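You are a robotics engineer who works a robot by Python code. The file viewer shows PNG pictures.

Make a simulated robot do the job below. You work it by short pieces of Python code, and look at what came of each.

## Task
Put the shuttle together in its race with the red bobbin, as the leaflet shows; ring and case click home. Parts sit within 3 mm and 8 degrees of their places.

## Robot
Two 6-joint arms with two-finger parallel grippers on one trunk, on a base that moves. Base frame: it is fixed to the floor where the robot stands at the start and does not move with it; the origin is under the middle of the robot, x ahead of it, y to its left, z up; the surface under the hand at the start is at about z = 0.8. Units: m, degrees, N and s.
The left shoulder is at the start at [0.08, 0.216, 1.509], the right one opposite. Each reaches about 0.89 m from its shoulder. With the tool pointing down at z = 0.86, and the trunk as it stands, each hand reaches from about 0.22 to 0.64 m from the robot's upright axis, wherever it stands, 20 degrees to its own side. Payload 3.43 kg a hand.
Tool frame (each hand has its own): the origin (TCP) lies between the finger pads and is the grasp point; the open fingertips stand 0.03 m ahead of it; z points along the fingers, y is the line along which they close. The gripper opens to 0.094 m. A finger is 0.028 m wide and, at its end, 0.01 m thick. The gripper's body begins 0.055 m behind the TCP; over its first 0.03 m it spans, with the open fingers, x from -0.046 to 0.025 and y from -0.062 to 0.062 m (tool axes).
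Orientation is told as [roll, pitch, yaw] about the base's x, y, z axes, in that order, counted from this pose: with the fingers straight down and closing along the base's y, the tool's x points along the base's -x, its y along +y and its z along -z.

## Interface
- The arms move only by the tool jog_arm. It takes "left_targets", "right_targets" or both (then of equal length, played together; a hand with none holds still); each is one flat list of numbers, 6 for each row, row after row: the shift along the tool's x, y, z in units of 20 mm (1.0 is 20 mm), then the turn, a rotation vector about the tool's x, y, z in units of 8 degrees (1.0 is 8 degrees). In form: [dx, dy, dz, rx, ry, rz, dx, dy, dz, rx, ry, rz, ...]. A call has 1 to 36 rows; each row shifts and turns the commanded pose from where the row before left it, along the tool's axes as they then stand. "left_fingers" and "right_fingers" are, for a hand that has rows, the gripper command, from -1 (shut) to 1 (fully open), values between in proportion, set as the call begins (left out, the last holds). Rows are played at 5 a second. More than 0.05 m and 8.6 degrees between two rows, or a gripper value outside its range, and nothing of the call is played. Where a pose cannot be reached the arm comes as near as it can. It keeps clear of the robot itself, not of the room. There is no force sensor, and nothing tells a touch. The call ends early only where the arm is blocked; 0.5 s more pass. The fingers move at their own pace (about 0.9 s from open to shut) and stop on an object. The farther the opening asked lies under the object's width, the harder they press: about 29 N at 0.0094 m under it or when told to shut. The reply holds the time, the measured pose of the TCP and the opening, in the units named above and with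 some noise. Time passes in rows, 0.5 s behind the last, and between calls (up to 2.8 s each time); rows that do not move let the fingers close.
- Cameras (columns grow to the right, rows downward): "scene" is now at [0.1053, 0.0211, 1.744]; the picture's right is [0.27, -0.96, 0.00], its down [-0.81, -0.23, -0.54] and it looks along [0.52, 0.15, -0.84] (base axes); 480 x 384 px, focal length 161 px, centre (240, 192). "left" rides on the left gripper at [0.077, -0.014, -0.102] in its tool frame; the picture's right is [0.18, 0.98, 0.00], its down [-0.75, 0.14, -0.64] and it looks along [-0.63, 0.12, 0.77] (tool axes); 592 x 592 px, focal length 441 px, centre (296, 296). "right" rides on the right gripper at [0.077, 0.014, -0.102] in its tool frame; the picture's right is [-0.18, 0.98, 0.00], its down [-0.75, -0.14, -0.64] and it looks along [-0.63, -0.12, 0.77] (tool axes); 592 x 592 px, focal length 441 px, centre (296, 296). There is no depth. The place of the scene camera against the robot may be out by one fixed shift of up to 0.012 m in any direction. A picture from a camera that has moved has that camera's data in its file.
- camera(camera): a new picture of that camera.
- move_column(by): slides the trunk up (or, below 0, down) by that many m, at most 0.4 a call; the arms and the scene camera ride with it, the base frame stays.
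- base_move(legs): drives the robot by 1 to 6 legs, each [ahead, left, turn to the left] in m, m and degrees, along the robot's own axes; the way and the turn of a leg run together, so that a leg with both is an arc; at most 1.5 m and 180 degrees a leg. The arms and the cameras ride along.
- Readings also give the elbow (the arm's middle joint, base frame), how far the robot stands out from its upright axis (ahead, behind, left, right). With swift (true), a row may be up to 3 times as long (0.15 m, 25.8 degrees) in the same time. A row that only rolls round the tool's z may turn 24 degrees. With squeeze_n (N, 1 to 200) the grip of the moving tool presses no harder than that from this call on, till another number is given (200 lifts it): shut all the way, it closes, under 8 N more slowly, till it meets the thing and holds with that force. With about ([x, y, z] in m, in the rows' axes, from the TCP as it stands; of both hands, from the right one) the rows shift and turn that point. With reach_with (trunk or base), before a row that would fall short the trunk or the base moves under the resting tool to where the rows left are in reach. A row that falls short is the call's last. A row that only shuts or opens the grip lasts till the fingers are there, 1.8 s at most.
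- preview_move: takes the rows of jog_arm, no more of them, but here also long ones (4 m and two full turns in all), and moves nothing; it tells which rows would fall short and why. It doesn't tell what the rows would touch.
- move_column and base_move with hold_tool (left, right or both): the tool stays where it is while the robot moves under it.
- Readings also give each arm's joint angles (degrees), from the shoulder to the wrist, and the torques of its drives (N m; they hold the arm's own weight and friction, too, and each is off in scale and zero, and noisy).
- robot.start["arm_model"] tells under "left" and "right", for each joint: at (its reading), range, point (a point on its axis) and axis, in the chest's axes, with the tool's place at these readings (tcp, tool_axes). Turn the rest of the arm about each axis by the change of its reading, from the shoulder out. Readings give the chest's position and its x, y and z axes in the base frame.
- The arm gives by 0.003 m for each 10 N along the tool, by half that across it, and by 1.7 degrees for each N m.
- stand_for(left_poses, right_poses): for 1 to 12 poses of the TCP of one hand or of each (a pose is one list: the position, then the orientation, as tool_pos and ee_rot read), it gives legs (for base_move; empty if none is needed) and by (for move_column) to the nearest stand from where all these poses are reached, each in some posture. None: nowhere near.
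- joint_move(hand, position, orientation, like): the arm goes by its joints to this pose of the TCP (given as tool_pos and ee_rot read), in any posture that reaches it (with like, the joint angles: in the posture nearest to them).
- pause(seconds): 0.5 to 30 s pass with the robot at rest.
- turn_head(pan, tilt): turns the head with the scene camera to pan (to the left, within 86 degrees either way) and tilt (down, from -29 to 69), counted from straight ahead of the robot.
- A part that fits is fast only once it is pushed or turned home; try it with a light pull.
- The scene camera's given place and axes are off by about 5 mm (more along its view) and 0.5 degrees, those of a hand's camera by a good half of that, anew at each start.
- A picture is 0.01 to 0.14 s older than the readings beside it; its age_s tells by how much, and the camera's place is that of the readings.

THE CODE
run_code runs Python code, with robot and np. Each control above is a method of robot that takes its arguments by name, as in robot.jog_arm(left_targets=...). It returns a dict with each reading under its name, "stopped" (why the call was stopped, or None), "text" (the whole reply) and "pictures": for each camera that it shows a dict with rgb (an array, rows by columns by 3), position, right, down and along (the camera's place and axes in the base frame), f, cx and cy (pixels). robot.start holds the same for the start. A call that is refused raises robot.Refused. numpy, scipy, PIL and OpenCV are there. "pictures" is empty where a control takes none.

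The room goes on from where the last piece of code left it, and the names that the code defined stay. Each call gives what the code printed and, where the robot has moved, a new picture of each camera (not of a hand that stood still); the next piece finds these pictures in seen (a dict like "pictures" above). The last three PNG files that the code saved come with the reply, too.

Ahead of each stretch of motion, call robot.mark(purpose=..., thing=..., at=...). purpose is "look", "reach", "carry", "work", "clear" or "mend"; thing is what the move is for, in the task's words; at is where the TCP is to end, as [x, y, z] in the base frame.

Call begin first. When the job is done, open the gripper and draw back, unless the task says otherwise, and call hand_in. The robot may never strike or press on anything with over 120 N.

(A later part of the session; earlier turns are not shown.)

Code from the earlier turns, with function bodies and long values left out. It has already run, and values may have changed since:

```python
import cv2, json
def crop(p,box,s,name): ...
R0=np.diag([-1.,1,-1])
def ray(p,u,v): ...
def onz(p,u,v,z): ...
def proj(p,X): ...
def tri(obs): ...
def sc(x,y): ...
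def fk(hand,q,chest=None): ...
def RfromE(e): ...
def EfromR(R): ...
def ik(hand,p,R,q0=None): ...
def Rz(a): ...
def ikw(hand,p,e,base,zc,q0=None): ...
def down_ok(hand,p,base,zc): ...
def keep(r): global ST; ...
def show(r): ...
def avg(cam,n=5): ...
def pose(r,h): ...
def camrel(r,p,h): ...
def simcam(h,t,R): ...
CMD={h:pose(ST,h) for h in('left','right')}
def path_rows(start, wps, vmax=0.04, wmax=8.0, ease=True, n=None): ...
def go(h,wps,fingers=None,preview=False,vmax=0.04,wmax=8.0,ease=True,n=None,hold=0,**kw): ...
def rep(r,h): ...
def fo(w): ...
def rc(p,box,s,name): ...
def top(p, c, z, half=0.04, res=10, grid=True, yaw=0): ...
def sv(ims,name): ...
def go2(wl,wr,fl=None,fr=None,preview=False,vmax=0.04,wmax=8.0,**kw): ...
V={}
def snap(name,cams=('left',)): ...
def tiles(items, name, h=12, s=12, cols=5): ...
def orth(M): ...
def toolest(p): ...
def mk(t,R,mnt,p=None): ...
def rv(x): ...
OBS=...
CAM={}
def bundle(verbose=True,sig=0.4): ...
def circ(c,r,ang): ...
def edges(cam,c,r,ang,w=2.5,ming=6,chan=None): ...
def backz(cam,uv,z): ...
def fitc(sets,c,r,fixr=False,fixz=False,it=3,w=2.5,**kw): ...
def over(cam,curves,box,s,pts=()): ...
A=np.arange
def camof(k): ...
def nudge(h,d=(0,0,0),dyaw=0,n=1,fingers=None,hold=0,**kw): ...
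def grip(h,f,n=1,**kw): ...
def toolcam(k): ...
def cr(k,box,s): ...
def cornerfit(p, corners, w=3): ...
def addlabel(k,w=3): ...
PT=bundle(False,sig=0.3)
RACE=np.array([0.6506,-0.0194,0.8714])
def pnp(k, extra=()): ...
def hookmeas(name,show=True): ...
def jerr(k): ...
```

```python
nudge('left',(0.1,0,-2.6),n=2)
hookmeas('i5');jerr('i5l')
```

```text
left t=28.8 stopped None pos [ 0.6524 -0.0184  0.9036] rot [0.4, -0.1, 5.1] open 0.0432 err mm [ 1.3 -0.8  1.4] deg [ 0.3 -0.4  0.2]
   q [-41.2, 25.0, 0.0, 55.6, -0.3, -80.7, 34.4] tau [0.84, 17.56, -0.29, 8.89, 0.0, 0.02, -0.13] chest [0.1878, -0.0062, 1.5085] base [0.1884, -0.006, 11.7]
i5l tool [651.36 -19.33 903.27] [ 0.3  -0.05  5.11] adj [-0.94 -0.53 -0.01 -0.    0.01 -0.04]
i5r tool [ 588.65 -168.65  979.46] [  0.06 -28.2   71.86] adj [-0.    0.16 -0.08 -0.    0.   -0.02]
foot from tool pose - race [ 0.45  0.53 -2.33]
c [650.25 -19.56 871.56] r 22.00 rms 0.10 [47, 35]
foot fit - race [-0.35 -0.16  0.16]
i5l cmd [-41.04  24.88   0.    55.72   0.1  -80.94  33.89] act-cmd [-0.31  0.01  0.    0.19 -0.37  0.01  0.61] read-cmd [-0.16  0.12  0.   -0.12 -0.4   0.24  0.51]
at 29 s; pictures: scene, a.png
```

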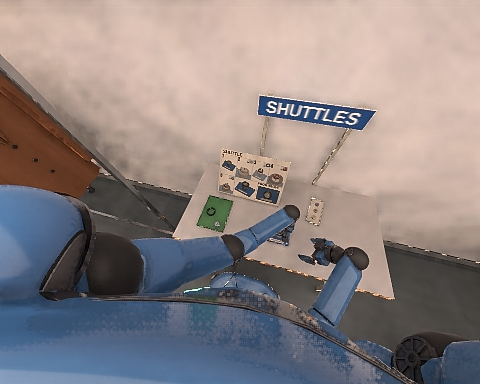

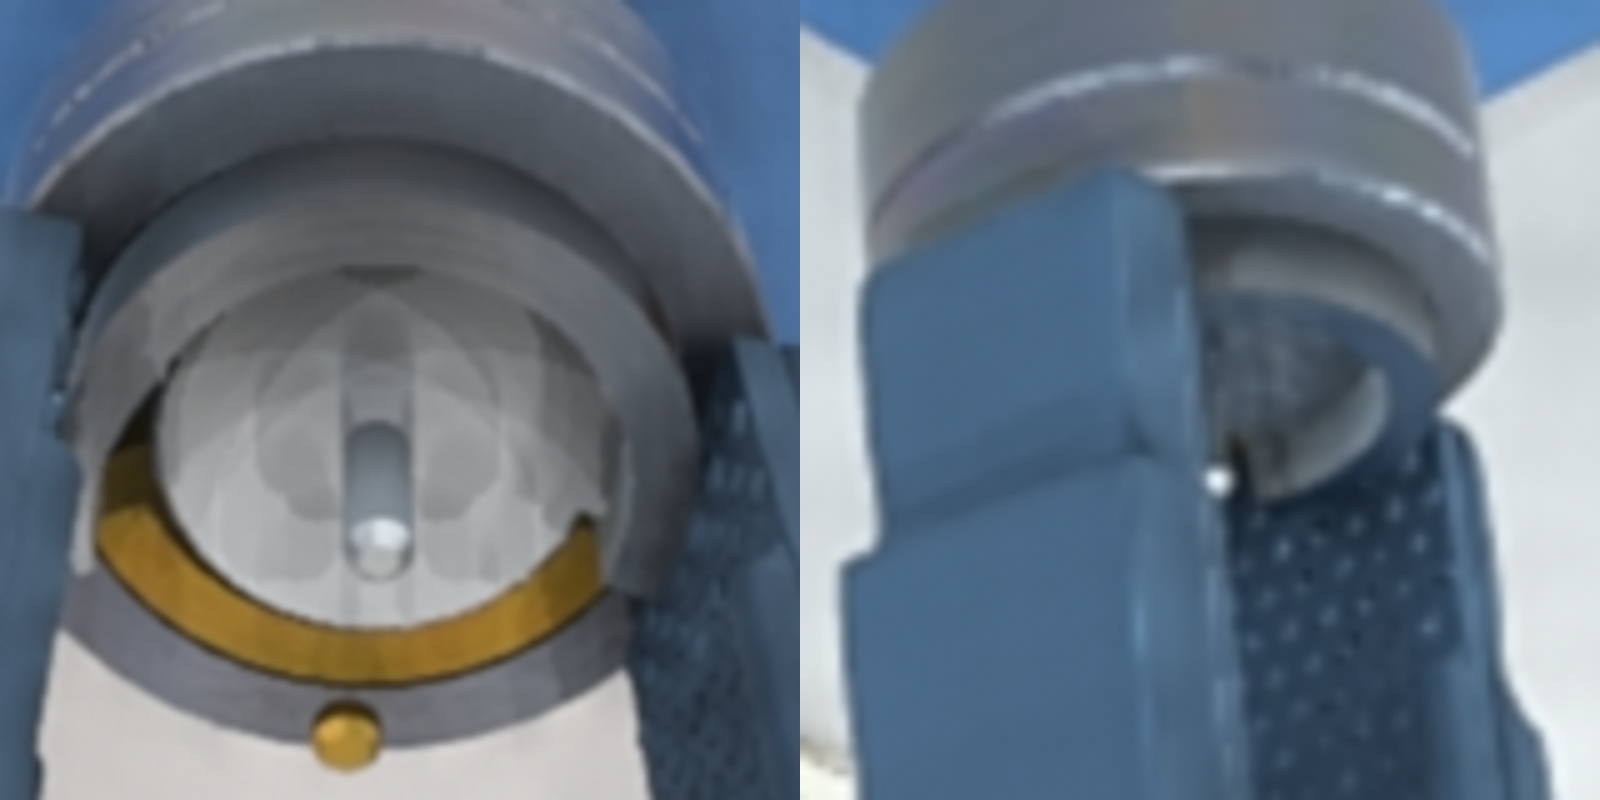

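```python
robot.mark(purpose='clear',thing='hook',at=CMD['left'][0].tolist())
grip('left',fo(0.054))
snap('i6',('left','right'));cl=pnp('i6l');crr=pnp('i6r')
sv([cr('i6l',(225,135,385,295),5),cr('i6r',(250,190,350,290),8)],'a.png')
```

```text
left t=29.5 stopped None pos [ 0.6526 -0.0185  0.9032] rot [0.4, -0.1, 5.1] open 0.054 err mm [ 1.5 -0.9  1. ] deg [ 0.3 -0.4  0.2]
   q [-41.2, 25.1, 0.0, 55.4, -0.3, -80.6, 34.4] tau [0.5, 17.66, -0.4, 8.58, 0.05, -0.02, -0.07] chest [0.1878, -0.0061, 1.5085] base [0.1884, -0.006, 11.7]
i6l tool [651.63 -19.39 902.8 ] [ 0.3  -0.05  5.09] adj [-0.92 -0.49 -0.07 -0.    0.01 -0.06]
i6r tool [ 588.65 -168.65  979.51] [  0.06 -28.19  71.86] adj [-0.    0.16 -0.08 -0.    0.   -0.01]
at 30 s; pictures: scene, left, a.png
```

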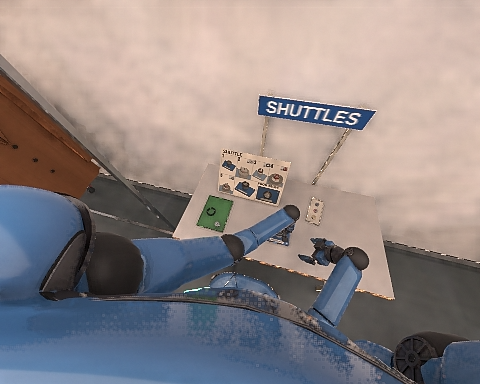

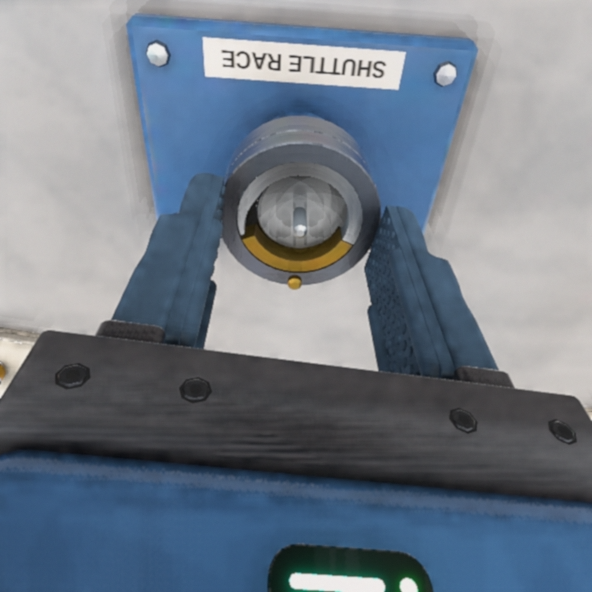

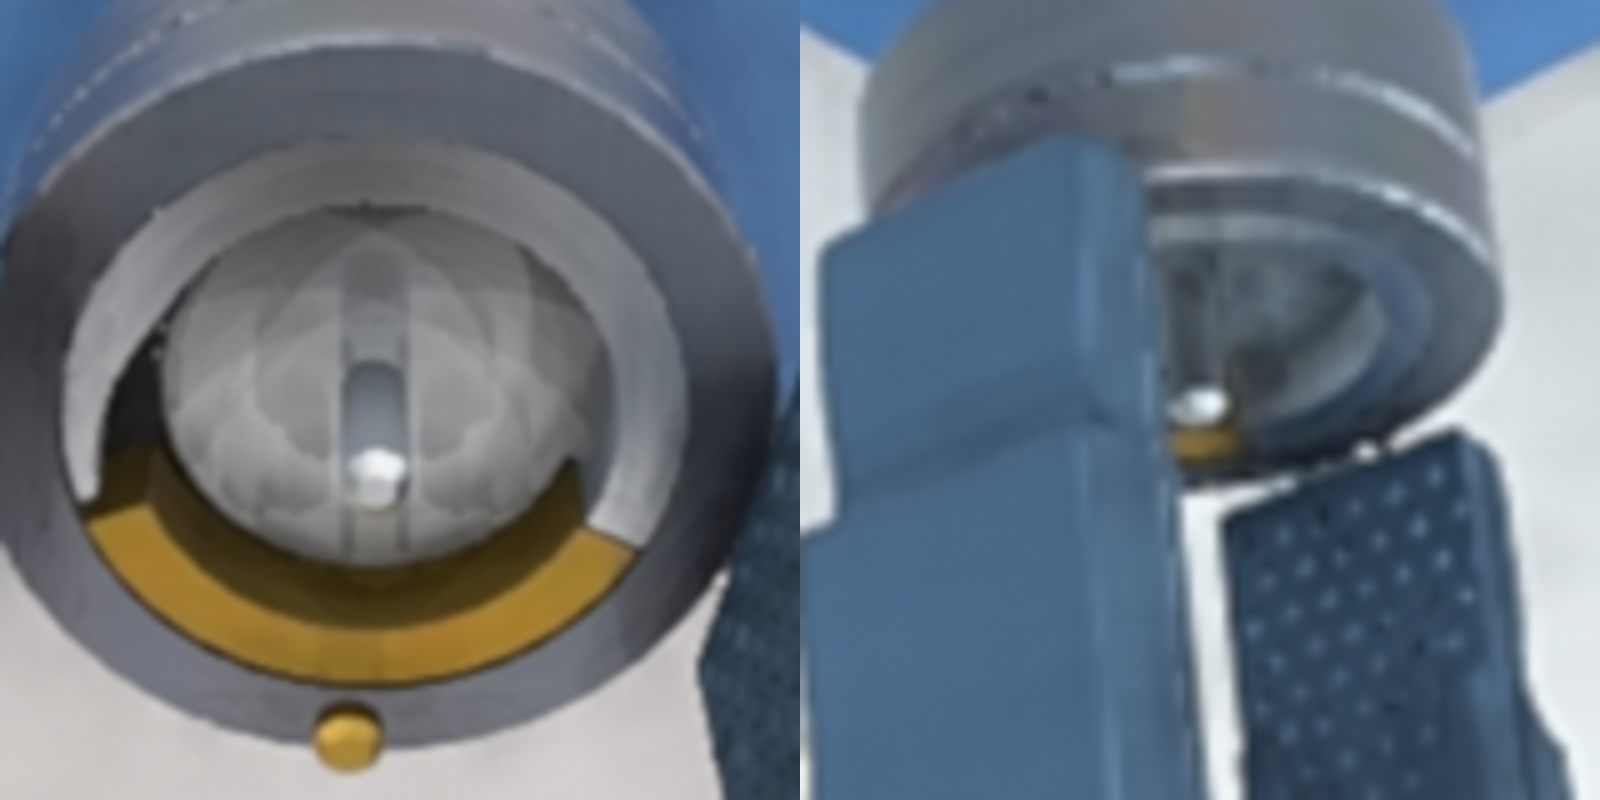

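```python
g0=np.r_[(PT['dot1'][:2]+PT['dot2'][:2])/2,0.812];print(g0,np.degrees(np.arctan2(*(PT['dot2']-PT['dot1'])[1::-1]))-90)
gc,gr=fitc([(CAM['L0'],np.r_[A(-80,25,3),A(55,80,3)]),(CAM['L1'],np.r_[A(-110,25,3),A(55,70,3)])],g0,0.0285)
gi,gri=fitc([(CAM['L0'],A(110,270,3)),(CAM['L1'],A(90,250,3)),(CAM['h1l'],A(-100,-50,3))],g0,0.0188)
sv([top(CAM['L1'],gi,gi[2],0.035,10),top(CAM['L0'],gi,gi[2],0.035,10)],'a.png')
sv(over(CAM['h1l'],[(circ(gi,gr,A(0,360,4.)),'red'),(circ(gi,gri,A(0,360,4.)),'red'),(circ(gi-[0,0,.008],gr,A(-130,0,4.)),'yellow')],(270,215,360,325),8),'b.png')
```

```text
[0.6007 0.4102 0.812 ] 38.7589215800088
c [601.02 410.32 811.1 ] r 28.80 rms 0.12 [40, 47]
c [600.81 410.32 811.56] r 19.51 rms 0.25 [50, 51, 9]
at 30 s; pictures: a.png, b.png
```

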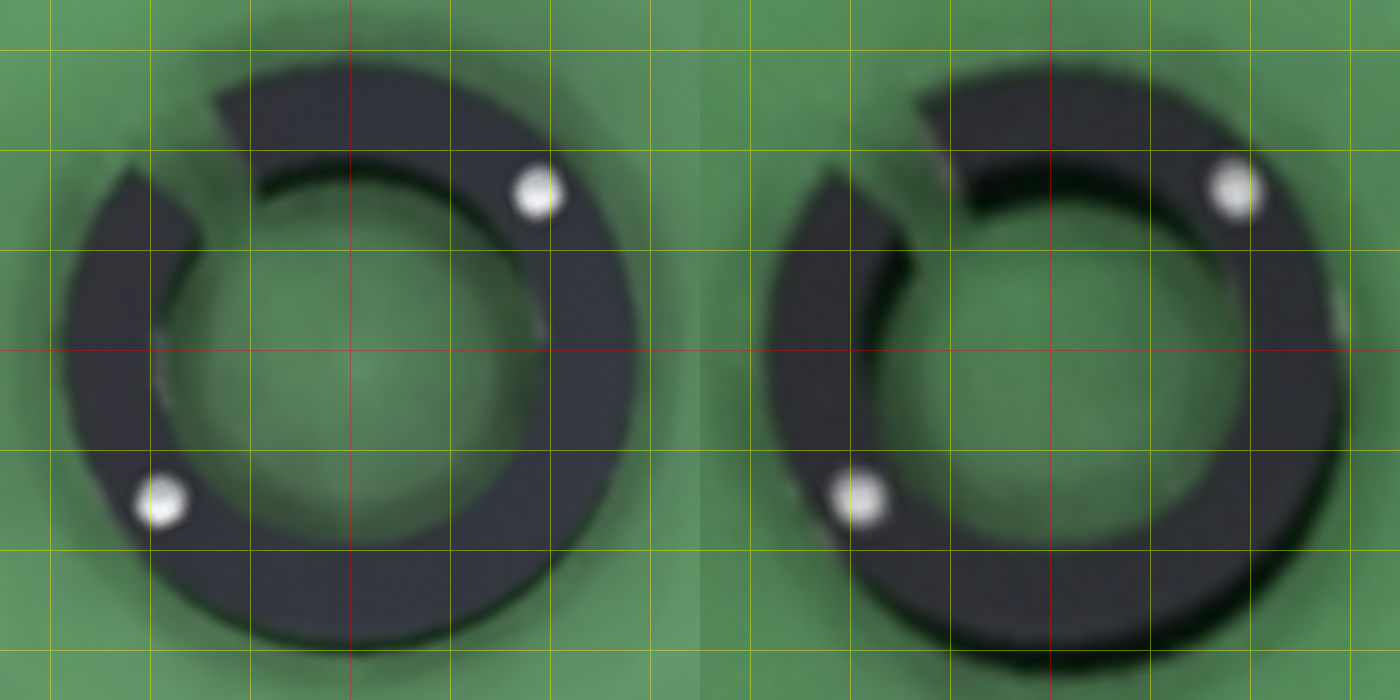

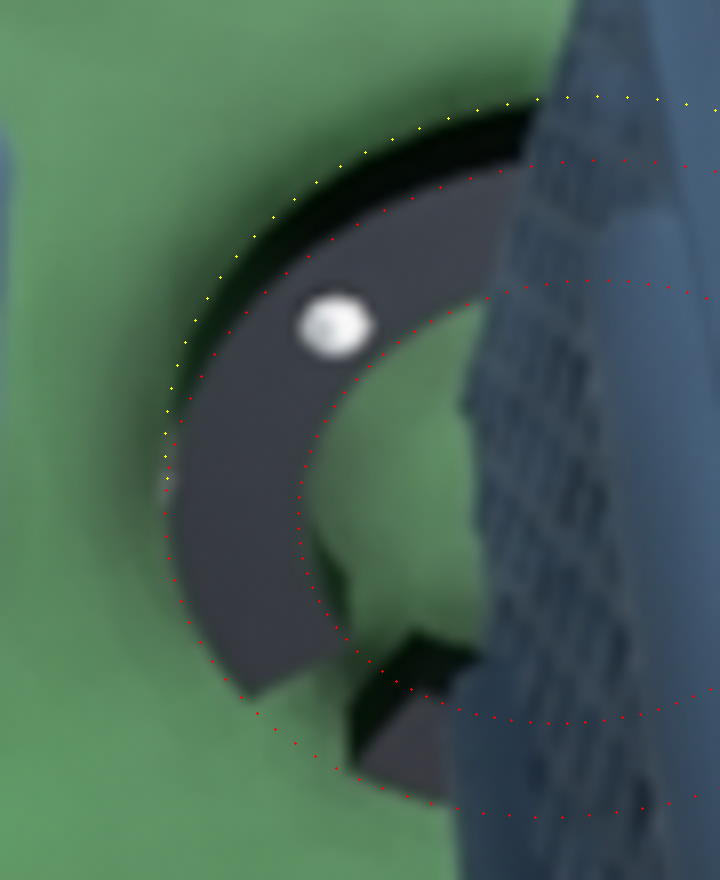

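```python
RING=np.array([0.6008,0.4102,0.8113])
# commanded frame: keep it, the offsets seen (about 1 mm) are within what the arm does
p0=CMD['left'][0]
CMD['left']=(p0+[0.0003,-0.0012,0],RfromE([0.2,0.0,5.05]))
G=np.array([RING[0],RING[1],0.8365])
W=[(p0+[0,0,0.018],[0,0,5]),([0.645,0.05,0.935],[0,0,11]),([0.606,0.37,0.895],[0,0,37]),(G+[0,0,0.03],[0,0,39])]
go('left',W,preview=True)
robot.mark(purpose='reach',thing='ring',at=G.tolist())
rowsA,endA=path_rows(CMD['left'],[(p,RfromE(e)) for p,e in W],0.04,8)
rowsB,endB=path_rows(endA,[(G,RfromE([0,0,39]))],0.011,8)
r=keep(robot.jog_arm(left_targets=np.vstack([rowsA,rowsB]).ravel().tolist(),left_fingers=fo(0.070),squeeze_n=200));CMD['left']=endB;rep(r,'left')
snap('r1',('left','right'));c=camof('r1l')
sv(over(c,[(circ(RING,.0285,A(0,360,4.)),'red'),(circ(RING,.0192,A(0,360,4.)),'red')],(180,130,440,320),5),'a.png')
crop(V['r1r'],(250,180,350,265),10,'b.png')
```

```text
13 every row is in reach
left t=33.4 stopped None pos [0.6016 0.4111 0.8354] rot [0.0, 0.1, 38.9] open 0.0701 err mm [ 0.8  0.9 -1.1] deg [-0.1  0.1 -0.1]
   q [14.4, 15.6, 0.0, 57.4, 0.0, -73.1, 12.5] tau [0.61, 14.78, -0.48, 8.21, 0.04, 0.08, -0.1] chest [0.1877, -0.0062, 1.5085] base [0.1884, -0.006, 11.7]
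r1l tool [0.601  0.4101 0.8361] [ 0.    0.11 38.87]
at 33 s; pictures: scene, left, a.png, b.png
```

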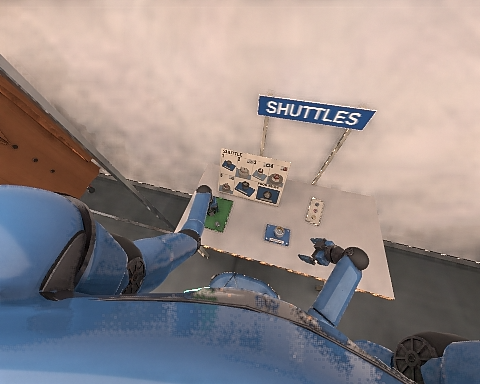

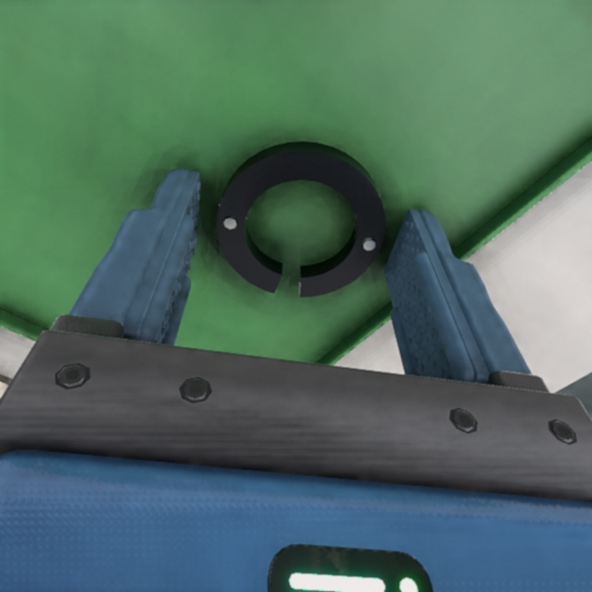

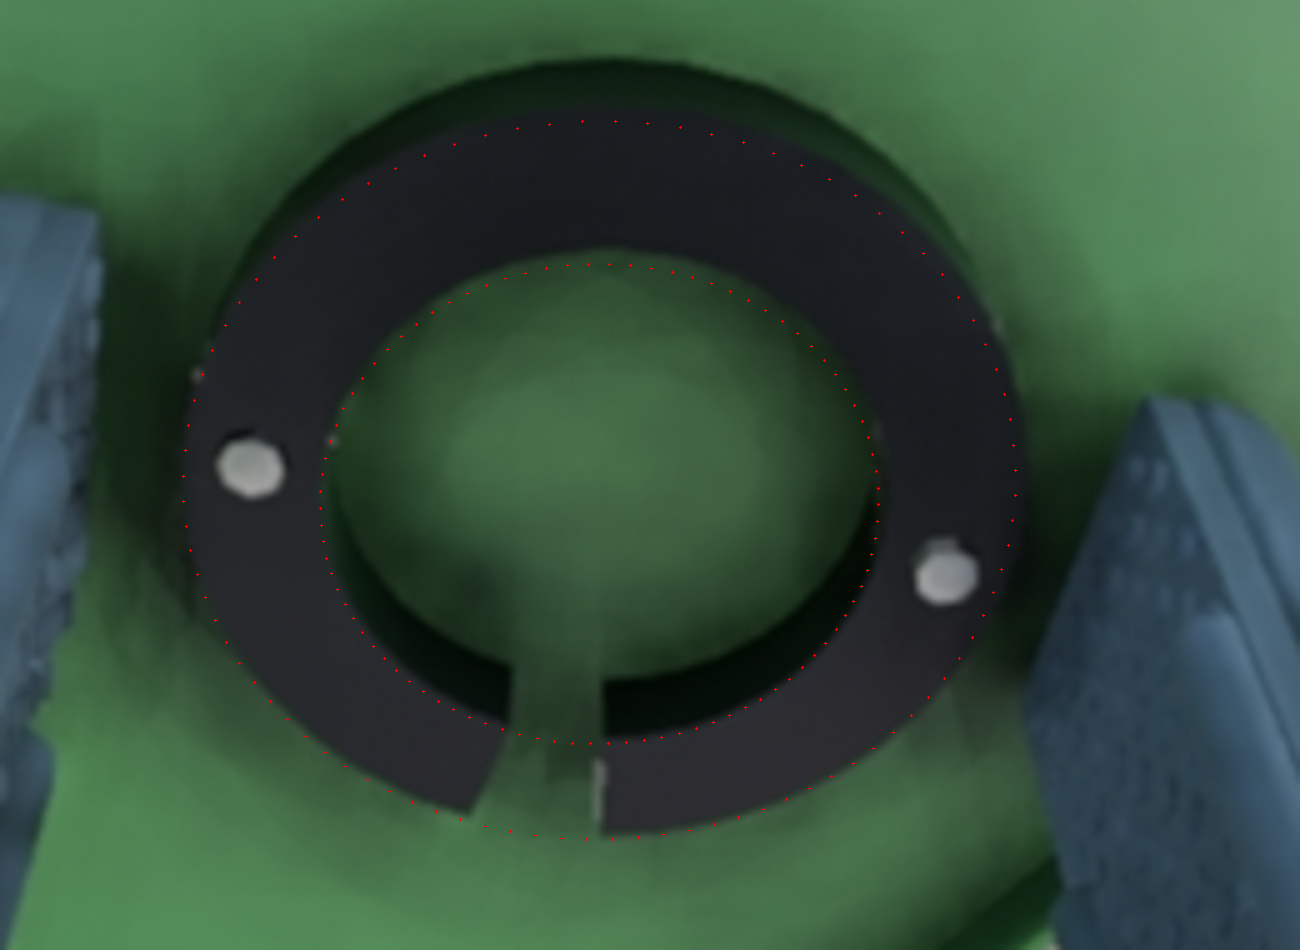

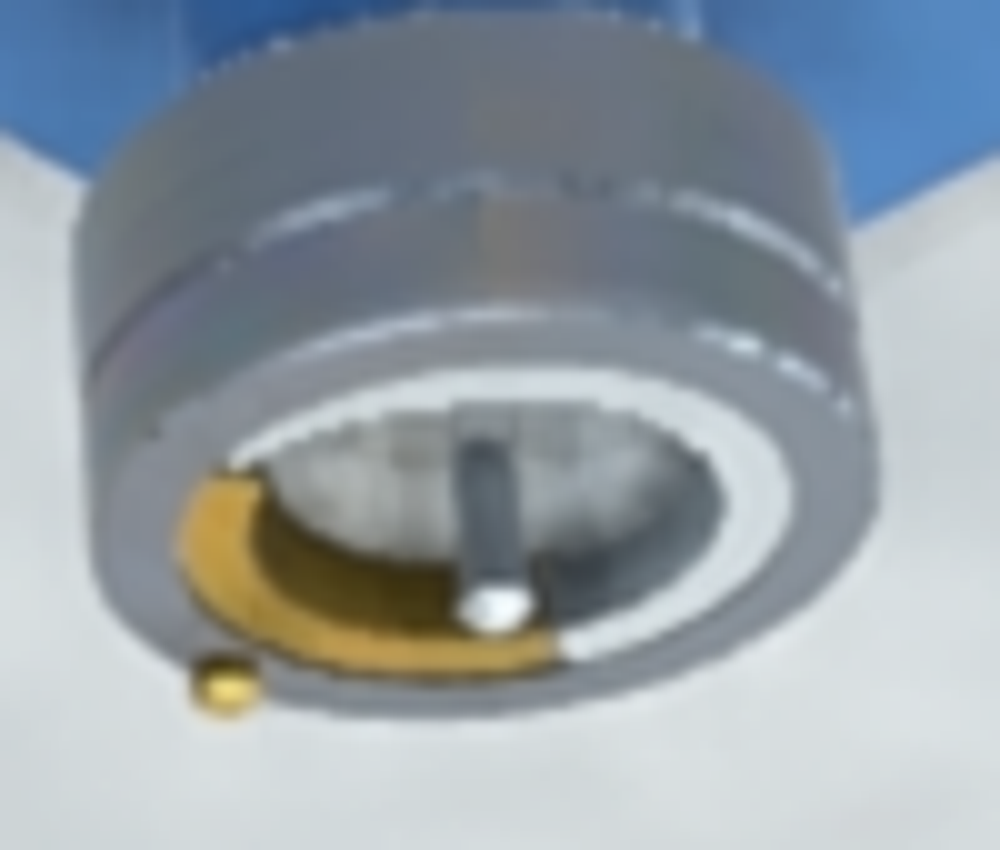

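```python
OBS['dot1'].append(('r1l',180+251/5,130+468/5));OBS['dot2'].append(('r1l',180+946/5,130+576/5))
PT=bundle(False,sig=0.3);c=CAM['r1l'];print(c['t'],PT['dot1'],PT['dot2'])
tc=toolcam('r1l')
a1,_=fitc([(tc,np.r_[A(-70,-14,2),A(14,60,2)])],[-0.0008,0.0003,-0.0245],0.0285,fixr=True,fixz=True)
a2,_=fitc([(tc,A(110,250,2))],[-0.0008,0.0003,-0.0245],0.0192,fixz=True)
a3,_=fitc([(tc,A(135,235,2))],[-0.0008,0.0003,-0.0317],0.0285,fixr=True,fixz=True)
a4,_=fitc([(tc,np.r_[A(-60,-14,2),A(14,60,2)])],[-0.0008,0.0003,-0.0317],0.0192,fixr=True,fixz=True)
gc,gr=fitc([(CAM['L0'],np.r_[A(-80,25,3),A(55,80,3)]),(CAM['L1'],np.r_[A(-110,25,3),A(55,70,3)]),(c,np.r_[A(-30,25,2),A(53,100,2)])],RING,0.0285)
gi,gri=fitc([(CAM['L0'],A(110,270,3)),(CAM['L1'],A(90,250,3)),(c,A(150,290,2))],RING,0.0192)
```

```text
[0.6013 0.4104 0.8362] [0.6157 0.3913 0.8127] [0.5852 0.4291 0.8121]
c [ -0.52   0.33 -24.5 ] r 28.50 rms 0.13 [45]
c [ -1.34   0.22 -24.5 ] r 19.02 rms 0.08 [54]
c [ -1.37   0.32 -31.7 ] r 28.50 rms 0.04 [50]
c [ -0.97   0.33 -31.7 ] r 19.20 rms 0.04 [46]
c [600.66 410.29 811.21] r 28.83 rms 0.13 [40, 47, 47]
c [600.74 410.31 811.  ] r 19.48 rms 0.22 [50, 52, 58]
at 33 s; pictures: none, as the robot has not moved
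```

```python
nudge('left',(-0.4,-0.2,-1.1),n=1)
grip('left',-1,squeeze_n=28)
snap('r2');tc=toolcam('r2l');camof('r2l')
def ringin(k,z=-0.0241,x0=(-0.0005,0)):
    tc=toolcam(k)
    a1,_=fitc([(tc,np.r_[A(-55,-14,2),A(14,45,2)])],[*x0,z],0.0286,fixr=True,fixz=True)
    a2,_=fitc([(tc,A(110,250,2))],[*x0,z],0.0194,fixz=True,fixr=True)
    a3,_=fitc([(tc,A(135,235,2))],[*x0,z-0.0072],0.0286,fixr=True,fixz=True)
    g=tc['rgb'].astype(float).mean(-1);out=[]
    for sy in(-1,1):
        u,v=proj(tc,[x0[0],sy*0.0243,z+0.0013]);u0,v0=int(u)-12,int(v)-12;w=g[v0:v0+25,u0:u0+25];m=(w>(w.max()+np.median(w))/2)
        n,l=cv2.connectedComponents(m.astype(np.uint8));j=l[np.unravel_index(w.argmax(),w.shape)];yy,xx=np.nonzero(l==j)
        out.append(onz(tc,u0+xx.mean()+.5,v0+yy.mean()+.5,z+0.0013))
    d=out[1]-out[0];print('dots mid',(out[0]+out[1])/2*1e3,'dist',np.linalg.norm(d)*1e3,'yaw',np.degrees(np.arctan2(d[1],d[0]))-90)
    return (a1+a2)/2
rk=ringin('r2l');crop(V['r2l'],(180,130,440,320),5,'a.png')
```

```text
left t=33.8 stopped None pos [0.5998 0.4094 0.8347] rot [0.0, 0.1, 38.9] open 0.0701 err mm [-0.6 -0.6 -0.7] deg [-0.1  0.1 -0.1]
   q [14.4, 15.5, 0.0, 57.3, 0.0, -72.9, 12.5] tau [0.43, 14.1, -0.25, 8.46, 0.01, 0.08, -0.07] chest [0.1879, -0.0059, 1.5085] base [0.1884, -0.006, 11.7]
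left t=35.0 stopped None pos [0.5999 0.4093 0.8352] rot [0.0, 0.1, 38.9] open 0.0568 err mm [-0.5 -0.7 -0.2] deg [-0.1  0.1 -0.1]
   q [14.4, 15.5, 0.0, 57.3, 0.0, -73.0, 12.6] tau [0.44, 14.7, -0.26, 7.79, 0.01, 0.01, -0.06] chest [0.1877, -0.006, 1.5085] base [0.1884, -0.006, 11.7]
r2l tool [0.5997 0.4092 0.8352] [ 0.06  0.04 38.9 ]
c [  0.47   0.05 -24.1 ] r 28.60 rms 0.09 [37]
c [ -0.02   0.01 -24.1 ] r 19.40 rms 0.14 [58]
c [ -0.43   0.03 -31.3 ] r 28.60 rms 0.04 [50]
dots mid [  0.0937   0.2057 -22.8   ] dist 47.5211891685089 yaw 0.7043702644899241
at 35 s; pictures: scene, left, a.png
```

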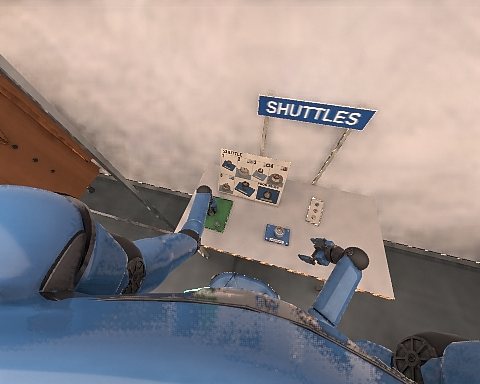

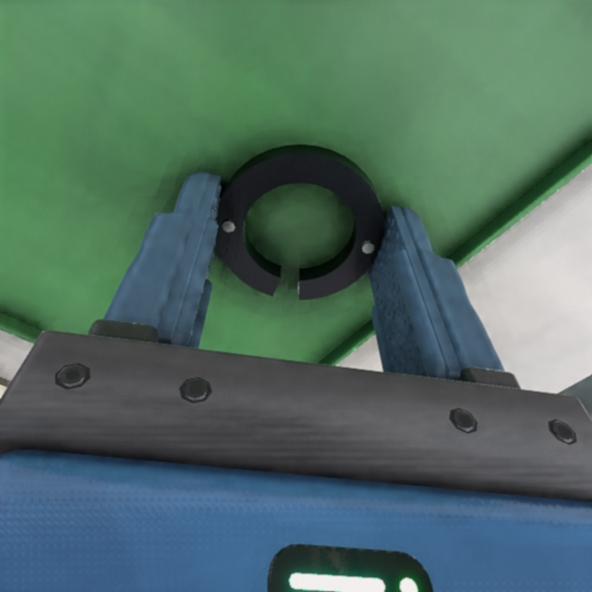

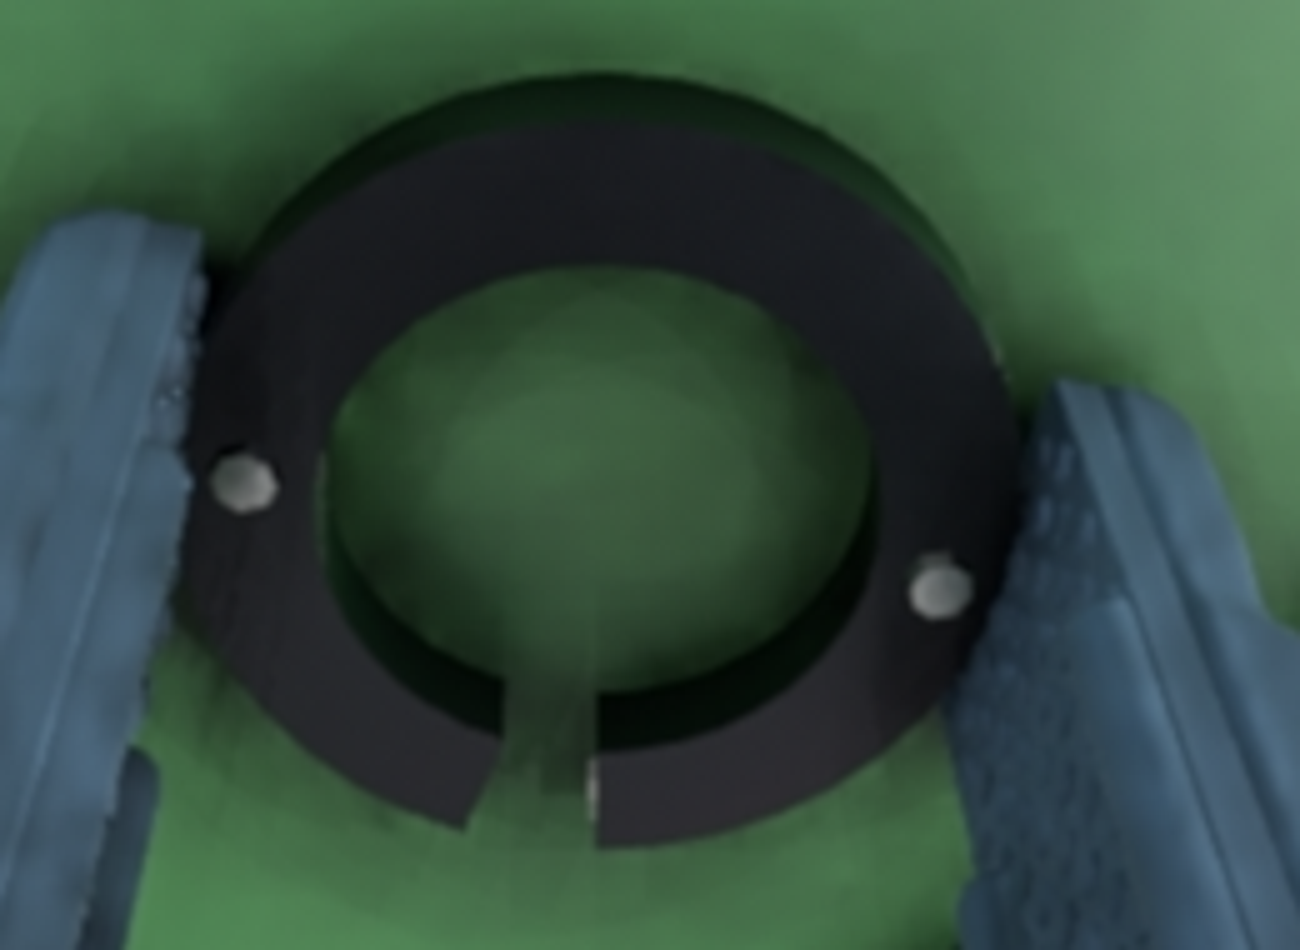

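```python
psi=12.05-0.6
T=np.r_[RACE[:2]-(Rz(psi)@np.array([0.0001,0.0001,0]))[:2],0.912]
p0=CMD['left'][0]
W=[(p0+[0,0,0.015],[0,0,39]),(p0+[0.003,-0.02,0.05],[0,0,37]),([0.625,0.2,0.925],[0,0,25]),([T[0]-0.002,T[1]+0.03,0.93],[0,0,13]),([T[0],T[1],0.922],[0,0,psi]),(T,[0,0,psi])]
go('left',W,preview=True,vmax=0.028)
robot.mark(purpose='carry',thing='ring',at=[T[0],T[1],0.903])
r=go('left',W,vmax=0.028)
snap('r3',('left','right'));cl=pnp('r3l');crr=pnp('r3r');rk=ringin('r3l',x0=(0,0))
def ringrel(k):
    c=CAM[k];X=c['t']+c['R']@R0@np.array([rk[0],rk[1],-0.0316]);print('ring foot - race',((X-RACE)*1e3).round(2),'yaw',EfromR(c['R'])[2]+0.7-12.05);return X
X=ringrel('r3l')
sv([over(c,[(circ(RACE,.0286,A(0,360,4.)),'red'),(circ(X,.0286,A(0,360,4.)),'yellow'),(circ(X+[0,0,.0075],.0286,A(0,360,4.)),'lime')],bx,s) for c,bx,s in((cl,(200,115,400,315),4),(crr,(245,185,355,295),800/110+1e-6))],'a.png')
```

```text
19 every row is in reach
left t=39.3 stopped None pos [ 0.6502 -0.0182  0.9109] rot [-0.1, 0.0, 11.5] open 0.0568 err mm [-0.3  1.3 -1.1] deg [-0.1 -0.   0. ]
   q [-41.2, 24.0, 0.0, 58.8, 0.0, -82.7, 40.8] tau [0.8, 17.51, -0.4, 9.23, 0.1, 0.04, -0.13] chest [0.188, -0.0059, 1.5085] base [0.1884, -0.006, 11.7]
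r3l tool [649.66 -19.26 911.58] [-0.09 -0.05 11.51] adj [-0.45 -0.93  0.14 -0.02  0.01  0.02]
r3r tool [ 588.83 -168.16  979.28] [  0.03 -28.15  71.88] adj [-1.08 -0.07 -0.29 -0.01  0.04  0.02]
c [  0.28   0.08 -24.1 ] r 28.60 rms 0.05 [37]
c [ -0.1    0.14 -24.1 ] r 19.40 rms 0.09 [64]
c [ -0.59   0.   -31.3 ] r 28.60 rms 0.16 [45]
dots mid [  2.3506  -2.1095 -22.8   ] dist 51.796080772858765 yaw 6.61623215298323
ring foot - race [-0.83  0.23  8.58] yaw 0.15817668828131737
at 39 s; pictures: scene, left, a.png
```

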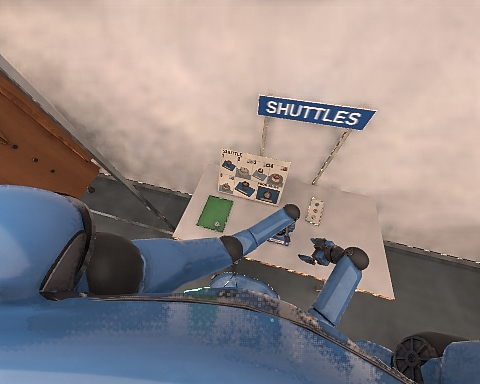

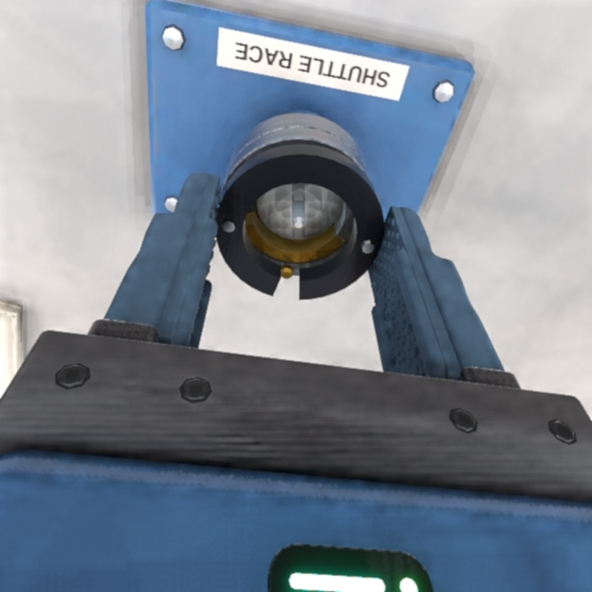

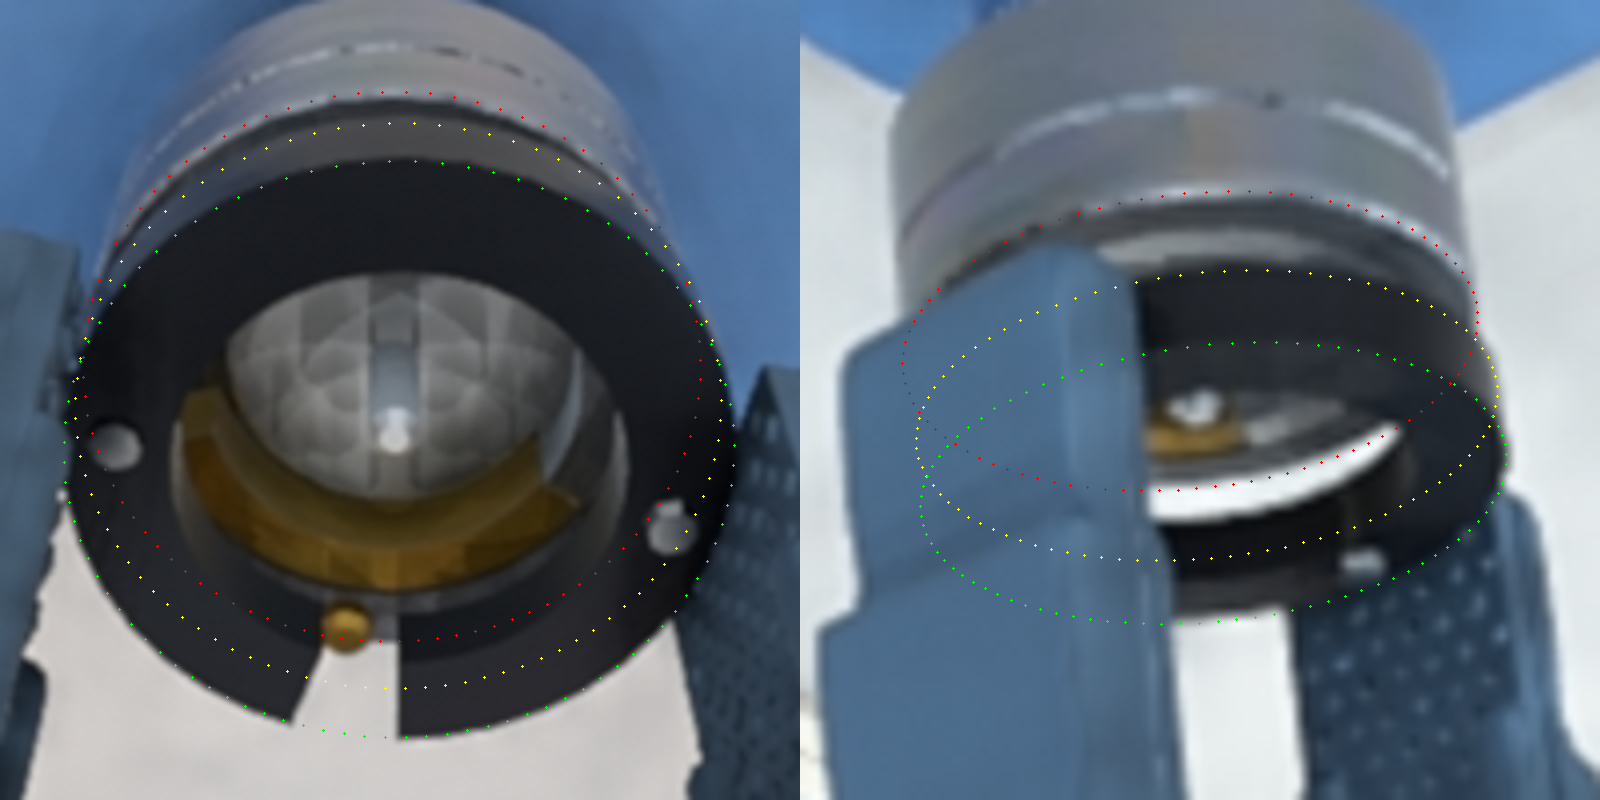

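```python
nudge('left',(0.4,0.0,-8.3),n=3)
def ringview(name):
    snap(name,('left','right'));cl=pnp(name+'l');crr=pnp(name+'r');X=ringrel(name+'l')
    tc=toolcam(name+'l');fitc([(tc,np.r_[A(-55,-14,2),A(14,45,2)])],[0.0003,0,-0.0241],0.0286,fixr=True,fixz=True)
    sv([over(c,[(circ(RACE+[0,0,.0075],.0286,A(0,360,6.)),'lime')],bx,s) for c,bx,s in((cl,(200,115,400,315),4),(crr,(245,185,355,295),800/110+1e-6))],'a.png')
ringview('r4')
```

```text
left t=40.2 stopped None pos [ 0.6517 -0.0185  0.9032] rot [-0.1, -0.1, 11.6] open 0.0568 err mm [ 0.8  1.  -0.5] deg [-0.1 -0.1  0.1]
   q [-41.1, 24.4, 0.0, 56.9, 0.0, -81.1, 40.7] tau [0.01, 15.73, -0.31, 8.12, -0.03, -0.31, -0.03] chest [0.1878, -0.0063, 1.5086] base [0.1885, -0.006, 11.7]
r4l tool [650.28 -18.92 904.63] [-0.11 -0.15 11.52] adj [-0.55 -0.01  0.98  0.    0.02 -0.04]
r4r tool [ 588.78 -168.55  979.43] [  0.03 -28.17  71.9 ] adj [-1.03 -0.16 -0.2  -0.    0.03  0.04]
ring foot - race [-0.16  0.57  1.63] yaw 0.16584593210388476
c [  0.28   0.07 -24.1 ] r 28.60 rms 0.05 [37]
at 40 s; pictures: scene, left, a.png
```

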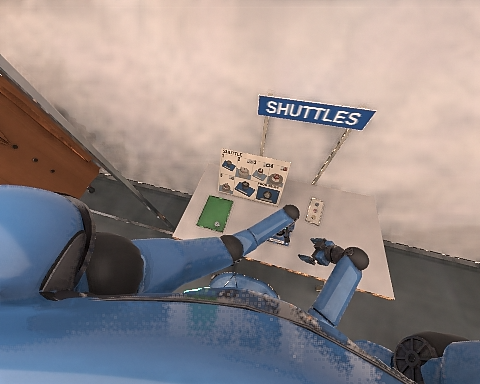

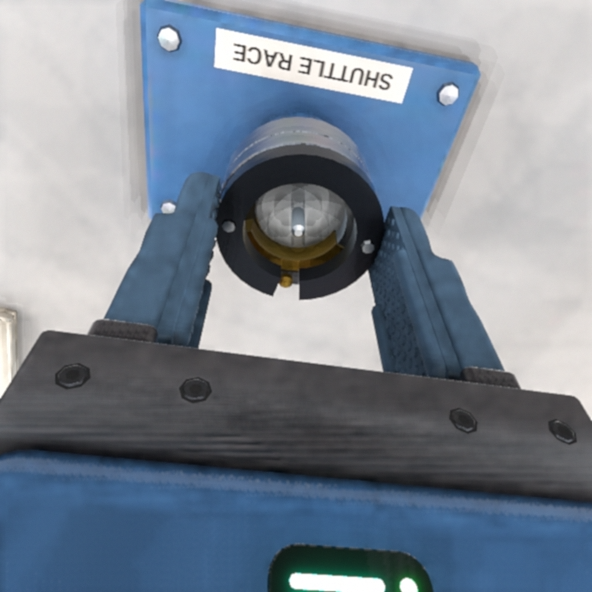

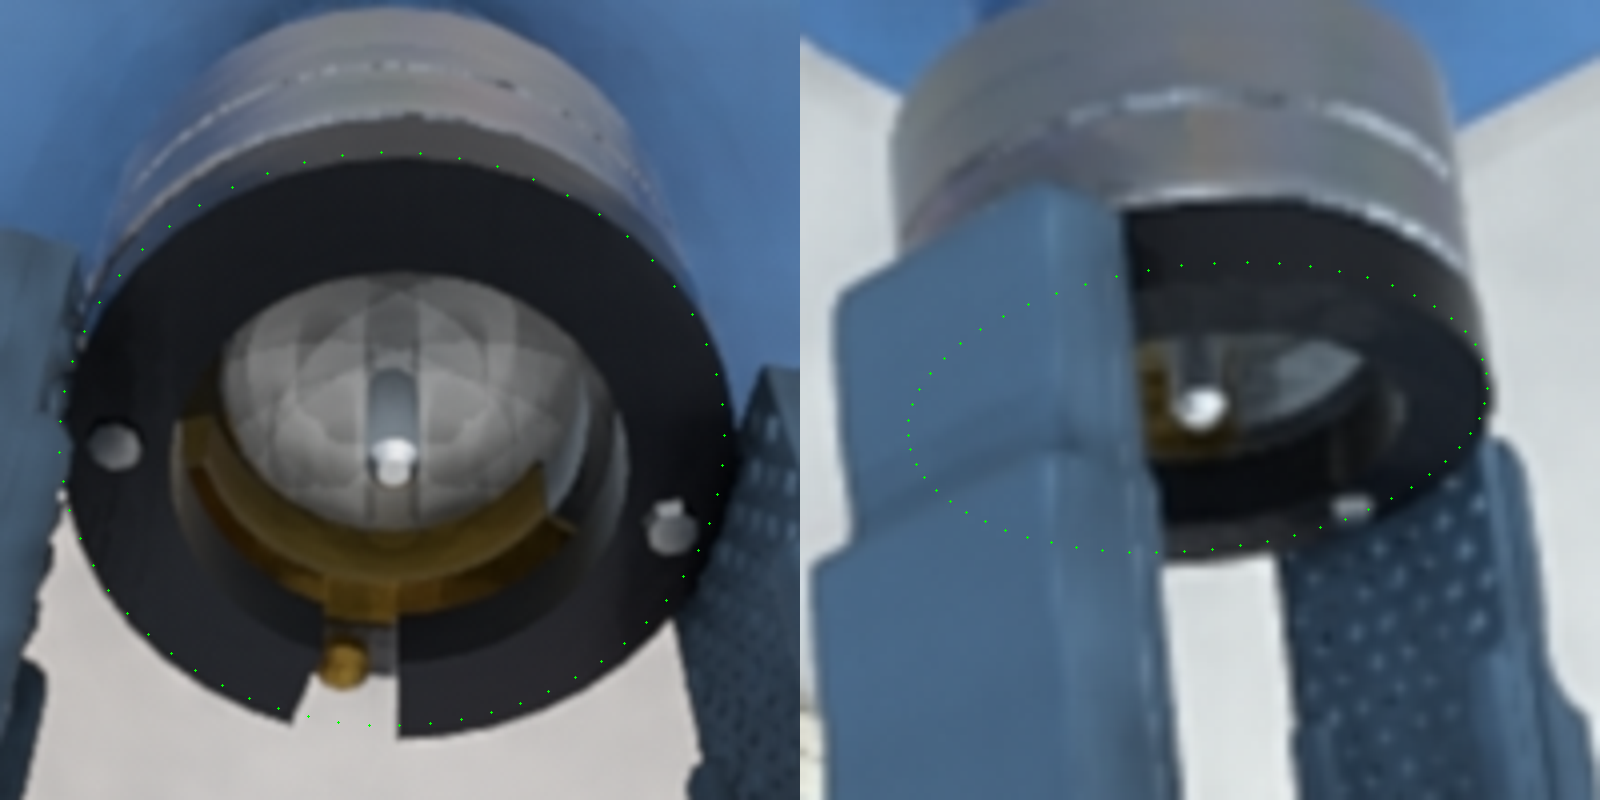

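```python
robot.mark(purpose='work',thing='ring',at=[0.6506,-0.0194,0.903])
nudge('left',(0.1,-0.4,-4.5),n=3)
ringview('r5')
```

```text
left t=41.0 stopped None pos [ 0.6524 -0.0196  0.9037] rot [0.0, -0.1, 11.6] open 0.0568 err mm [1.4 0.3 4.5] deg [ 0.  -0.1  0.1]
   q [-41.2, 25.0, 0.0, 55.7, -0.1, -80.6, 40.8] tau [-0.89, 13.72, -0.2, 5.93, 0.34, 0.24, 0.0] chest [0.1857, -0.0043, 1.5074] base [0.1884, -0.0059, 11.7]
r5l tool [650.59 -19.6  903.83] [-0.01 -0.16 11.54] adj [-0.36 -0.56 -0.13 -0.01  0.   -0.03]
r5r tool [ 587.82 -167.87  979.68] [ -0.03 -28.19  71.9 ] adj [-0.67  0.79  0.16  0.03  0.02  0.02]
ring foot - race [ 0.15 -0.06  0.83] yaw 0.19137301964388165
c [  0.18   0.07 -24.1 ] r 28.60 rms 0.04 [37]
at 41 s; pictures: scene, a.png
```

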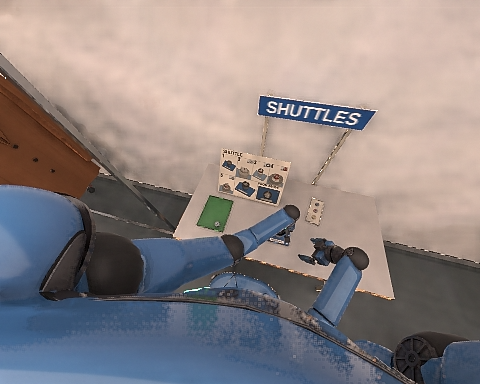

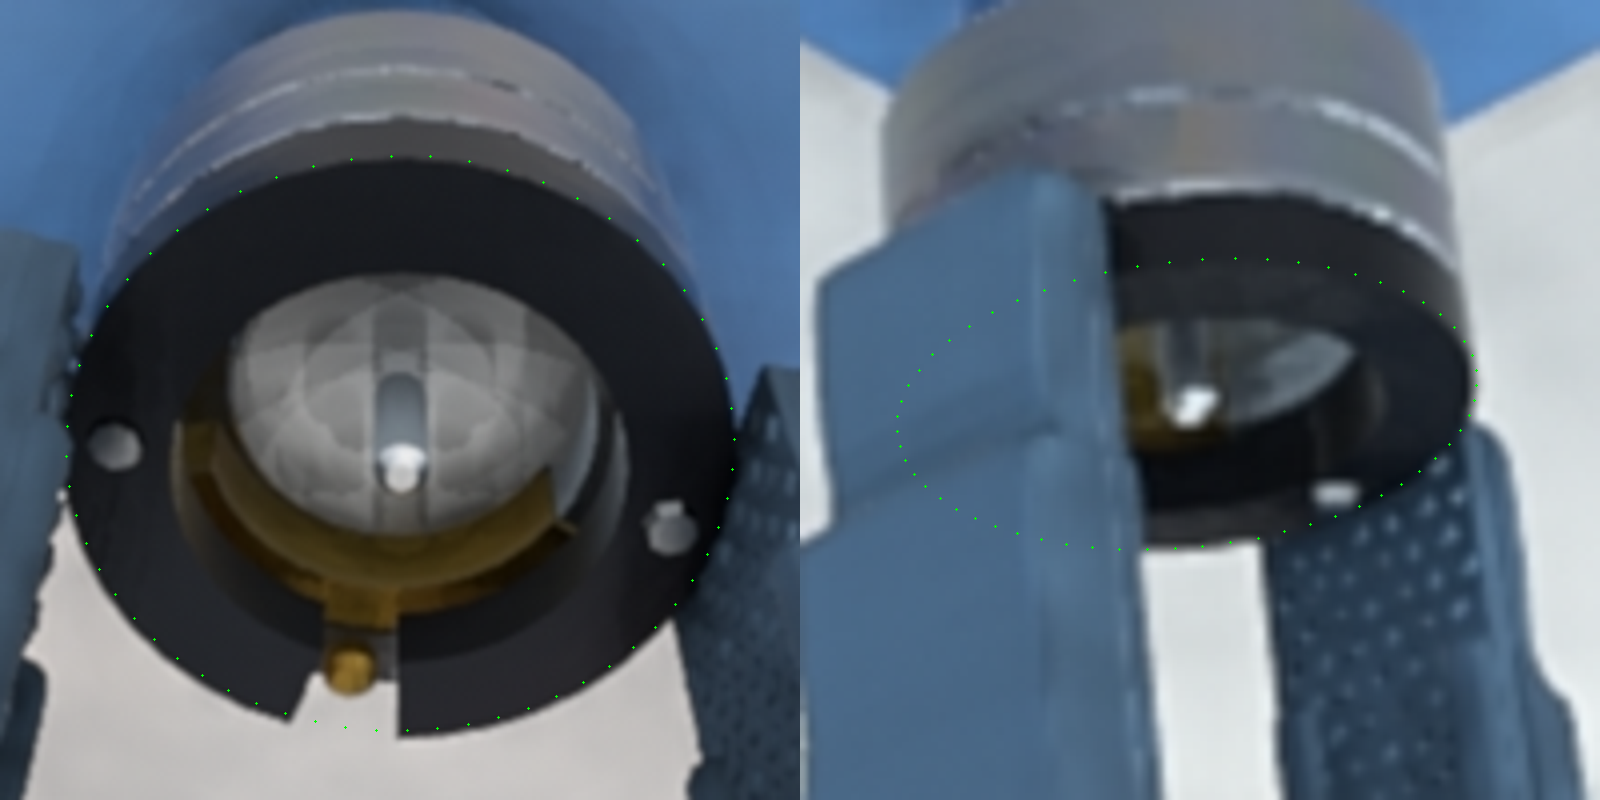

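```python
nudge('left',(0,0,7.3),n=3)
ringview('r6')
```

```text
left t=41.7 stopped None pos [ 0.6524 -0.0196  0.9037] rot [0.0, 0.0, 11.5] open 0.0568 err mm [ 1.4  0.3 -2.8] deg [0. 0. 0.]
   q [-41.2, 24.6, 0.0, 56.6, -0.1, -81.0, 40.8] tau [0.18, 21.2, -0.41, 10.46, 0.41, 0.18, -0.14] chest [0.1885, -0.0058, 1.5076] base [0.1885, -0.006, 11.7]
r6l tool [650.65 -19.57 903.87] [ 0.01 -0.06 11.53] adj [-0.33 -0.49 -0.07 -0.01  0.    0.02]
r6r tool [ 589.54 -168.44  978.73] [  0.1  -28.23  71.85] adj [-1.17  0.69  0.13  0.03  0.04  0.06]
ring foot - race [ 0.15 -0.03  0.87] yaw 0.18016934763615566
c [  0.2    0.07 -24.1 ] r 28.60 rms 0.04 [37]
at 42 s; pictures: scene, a.png
```

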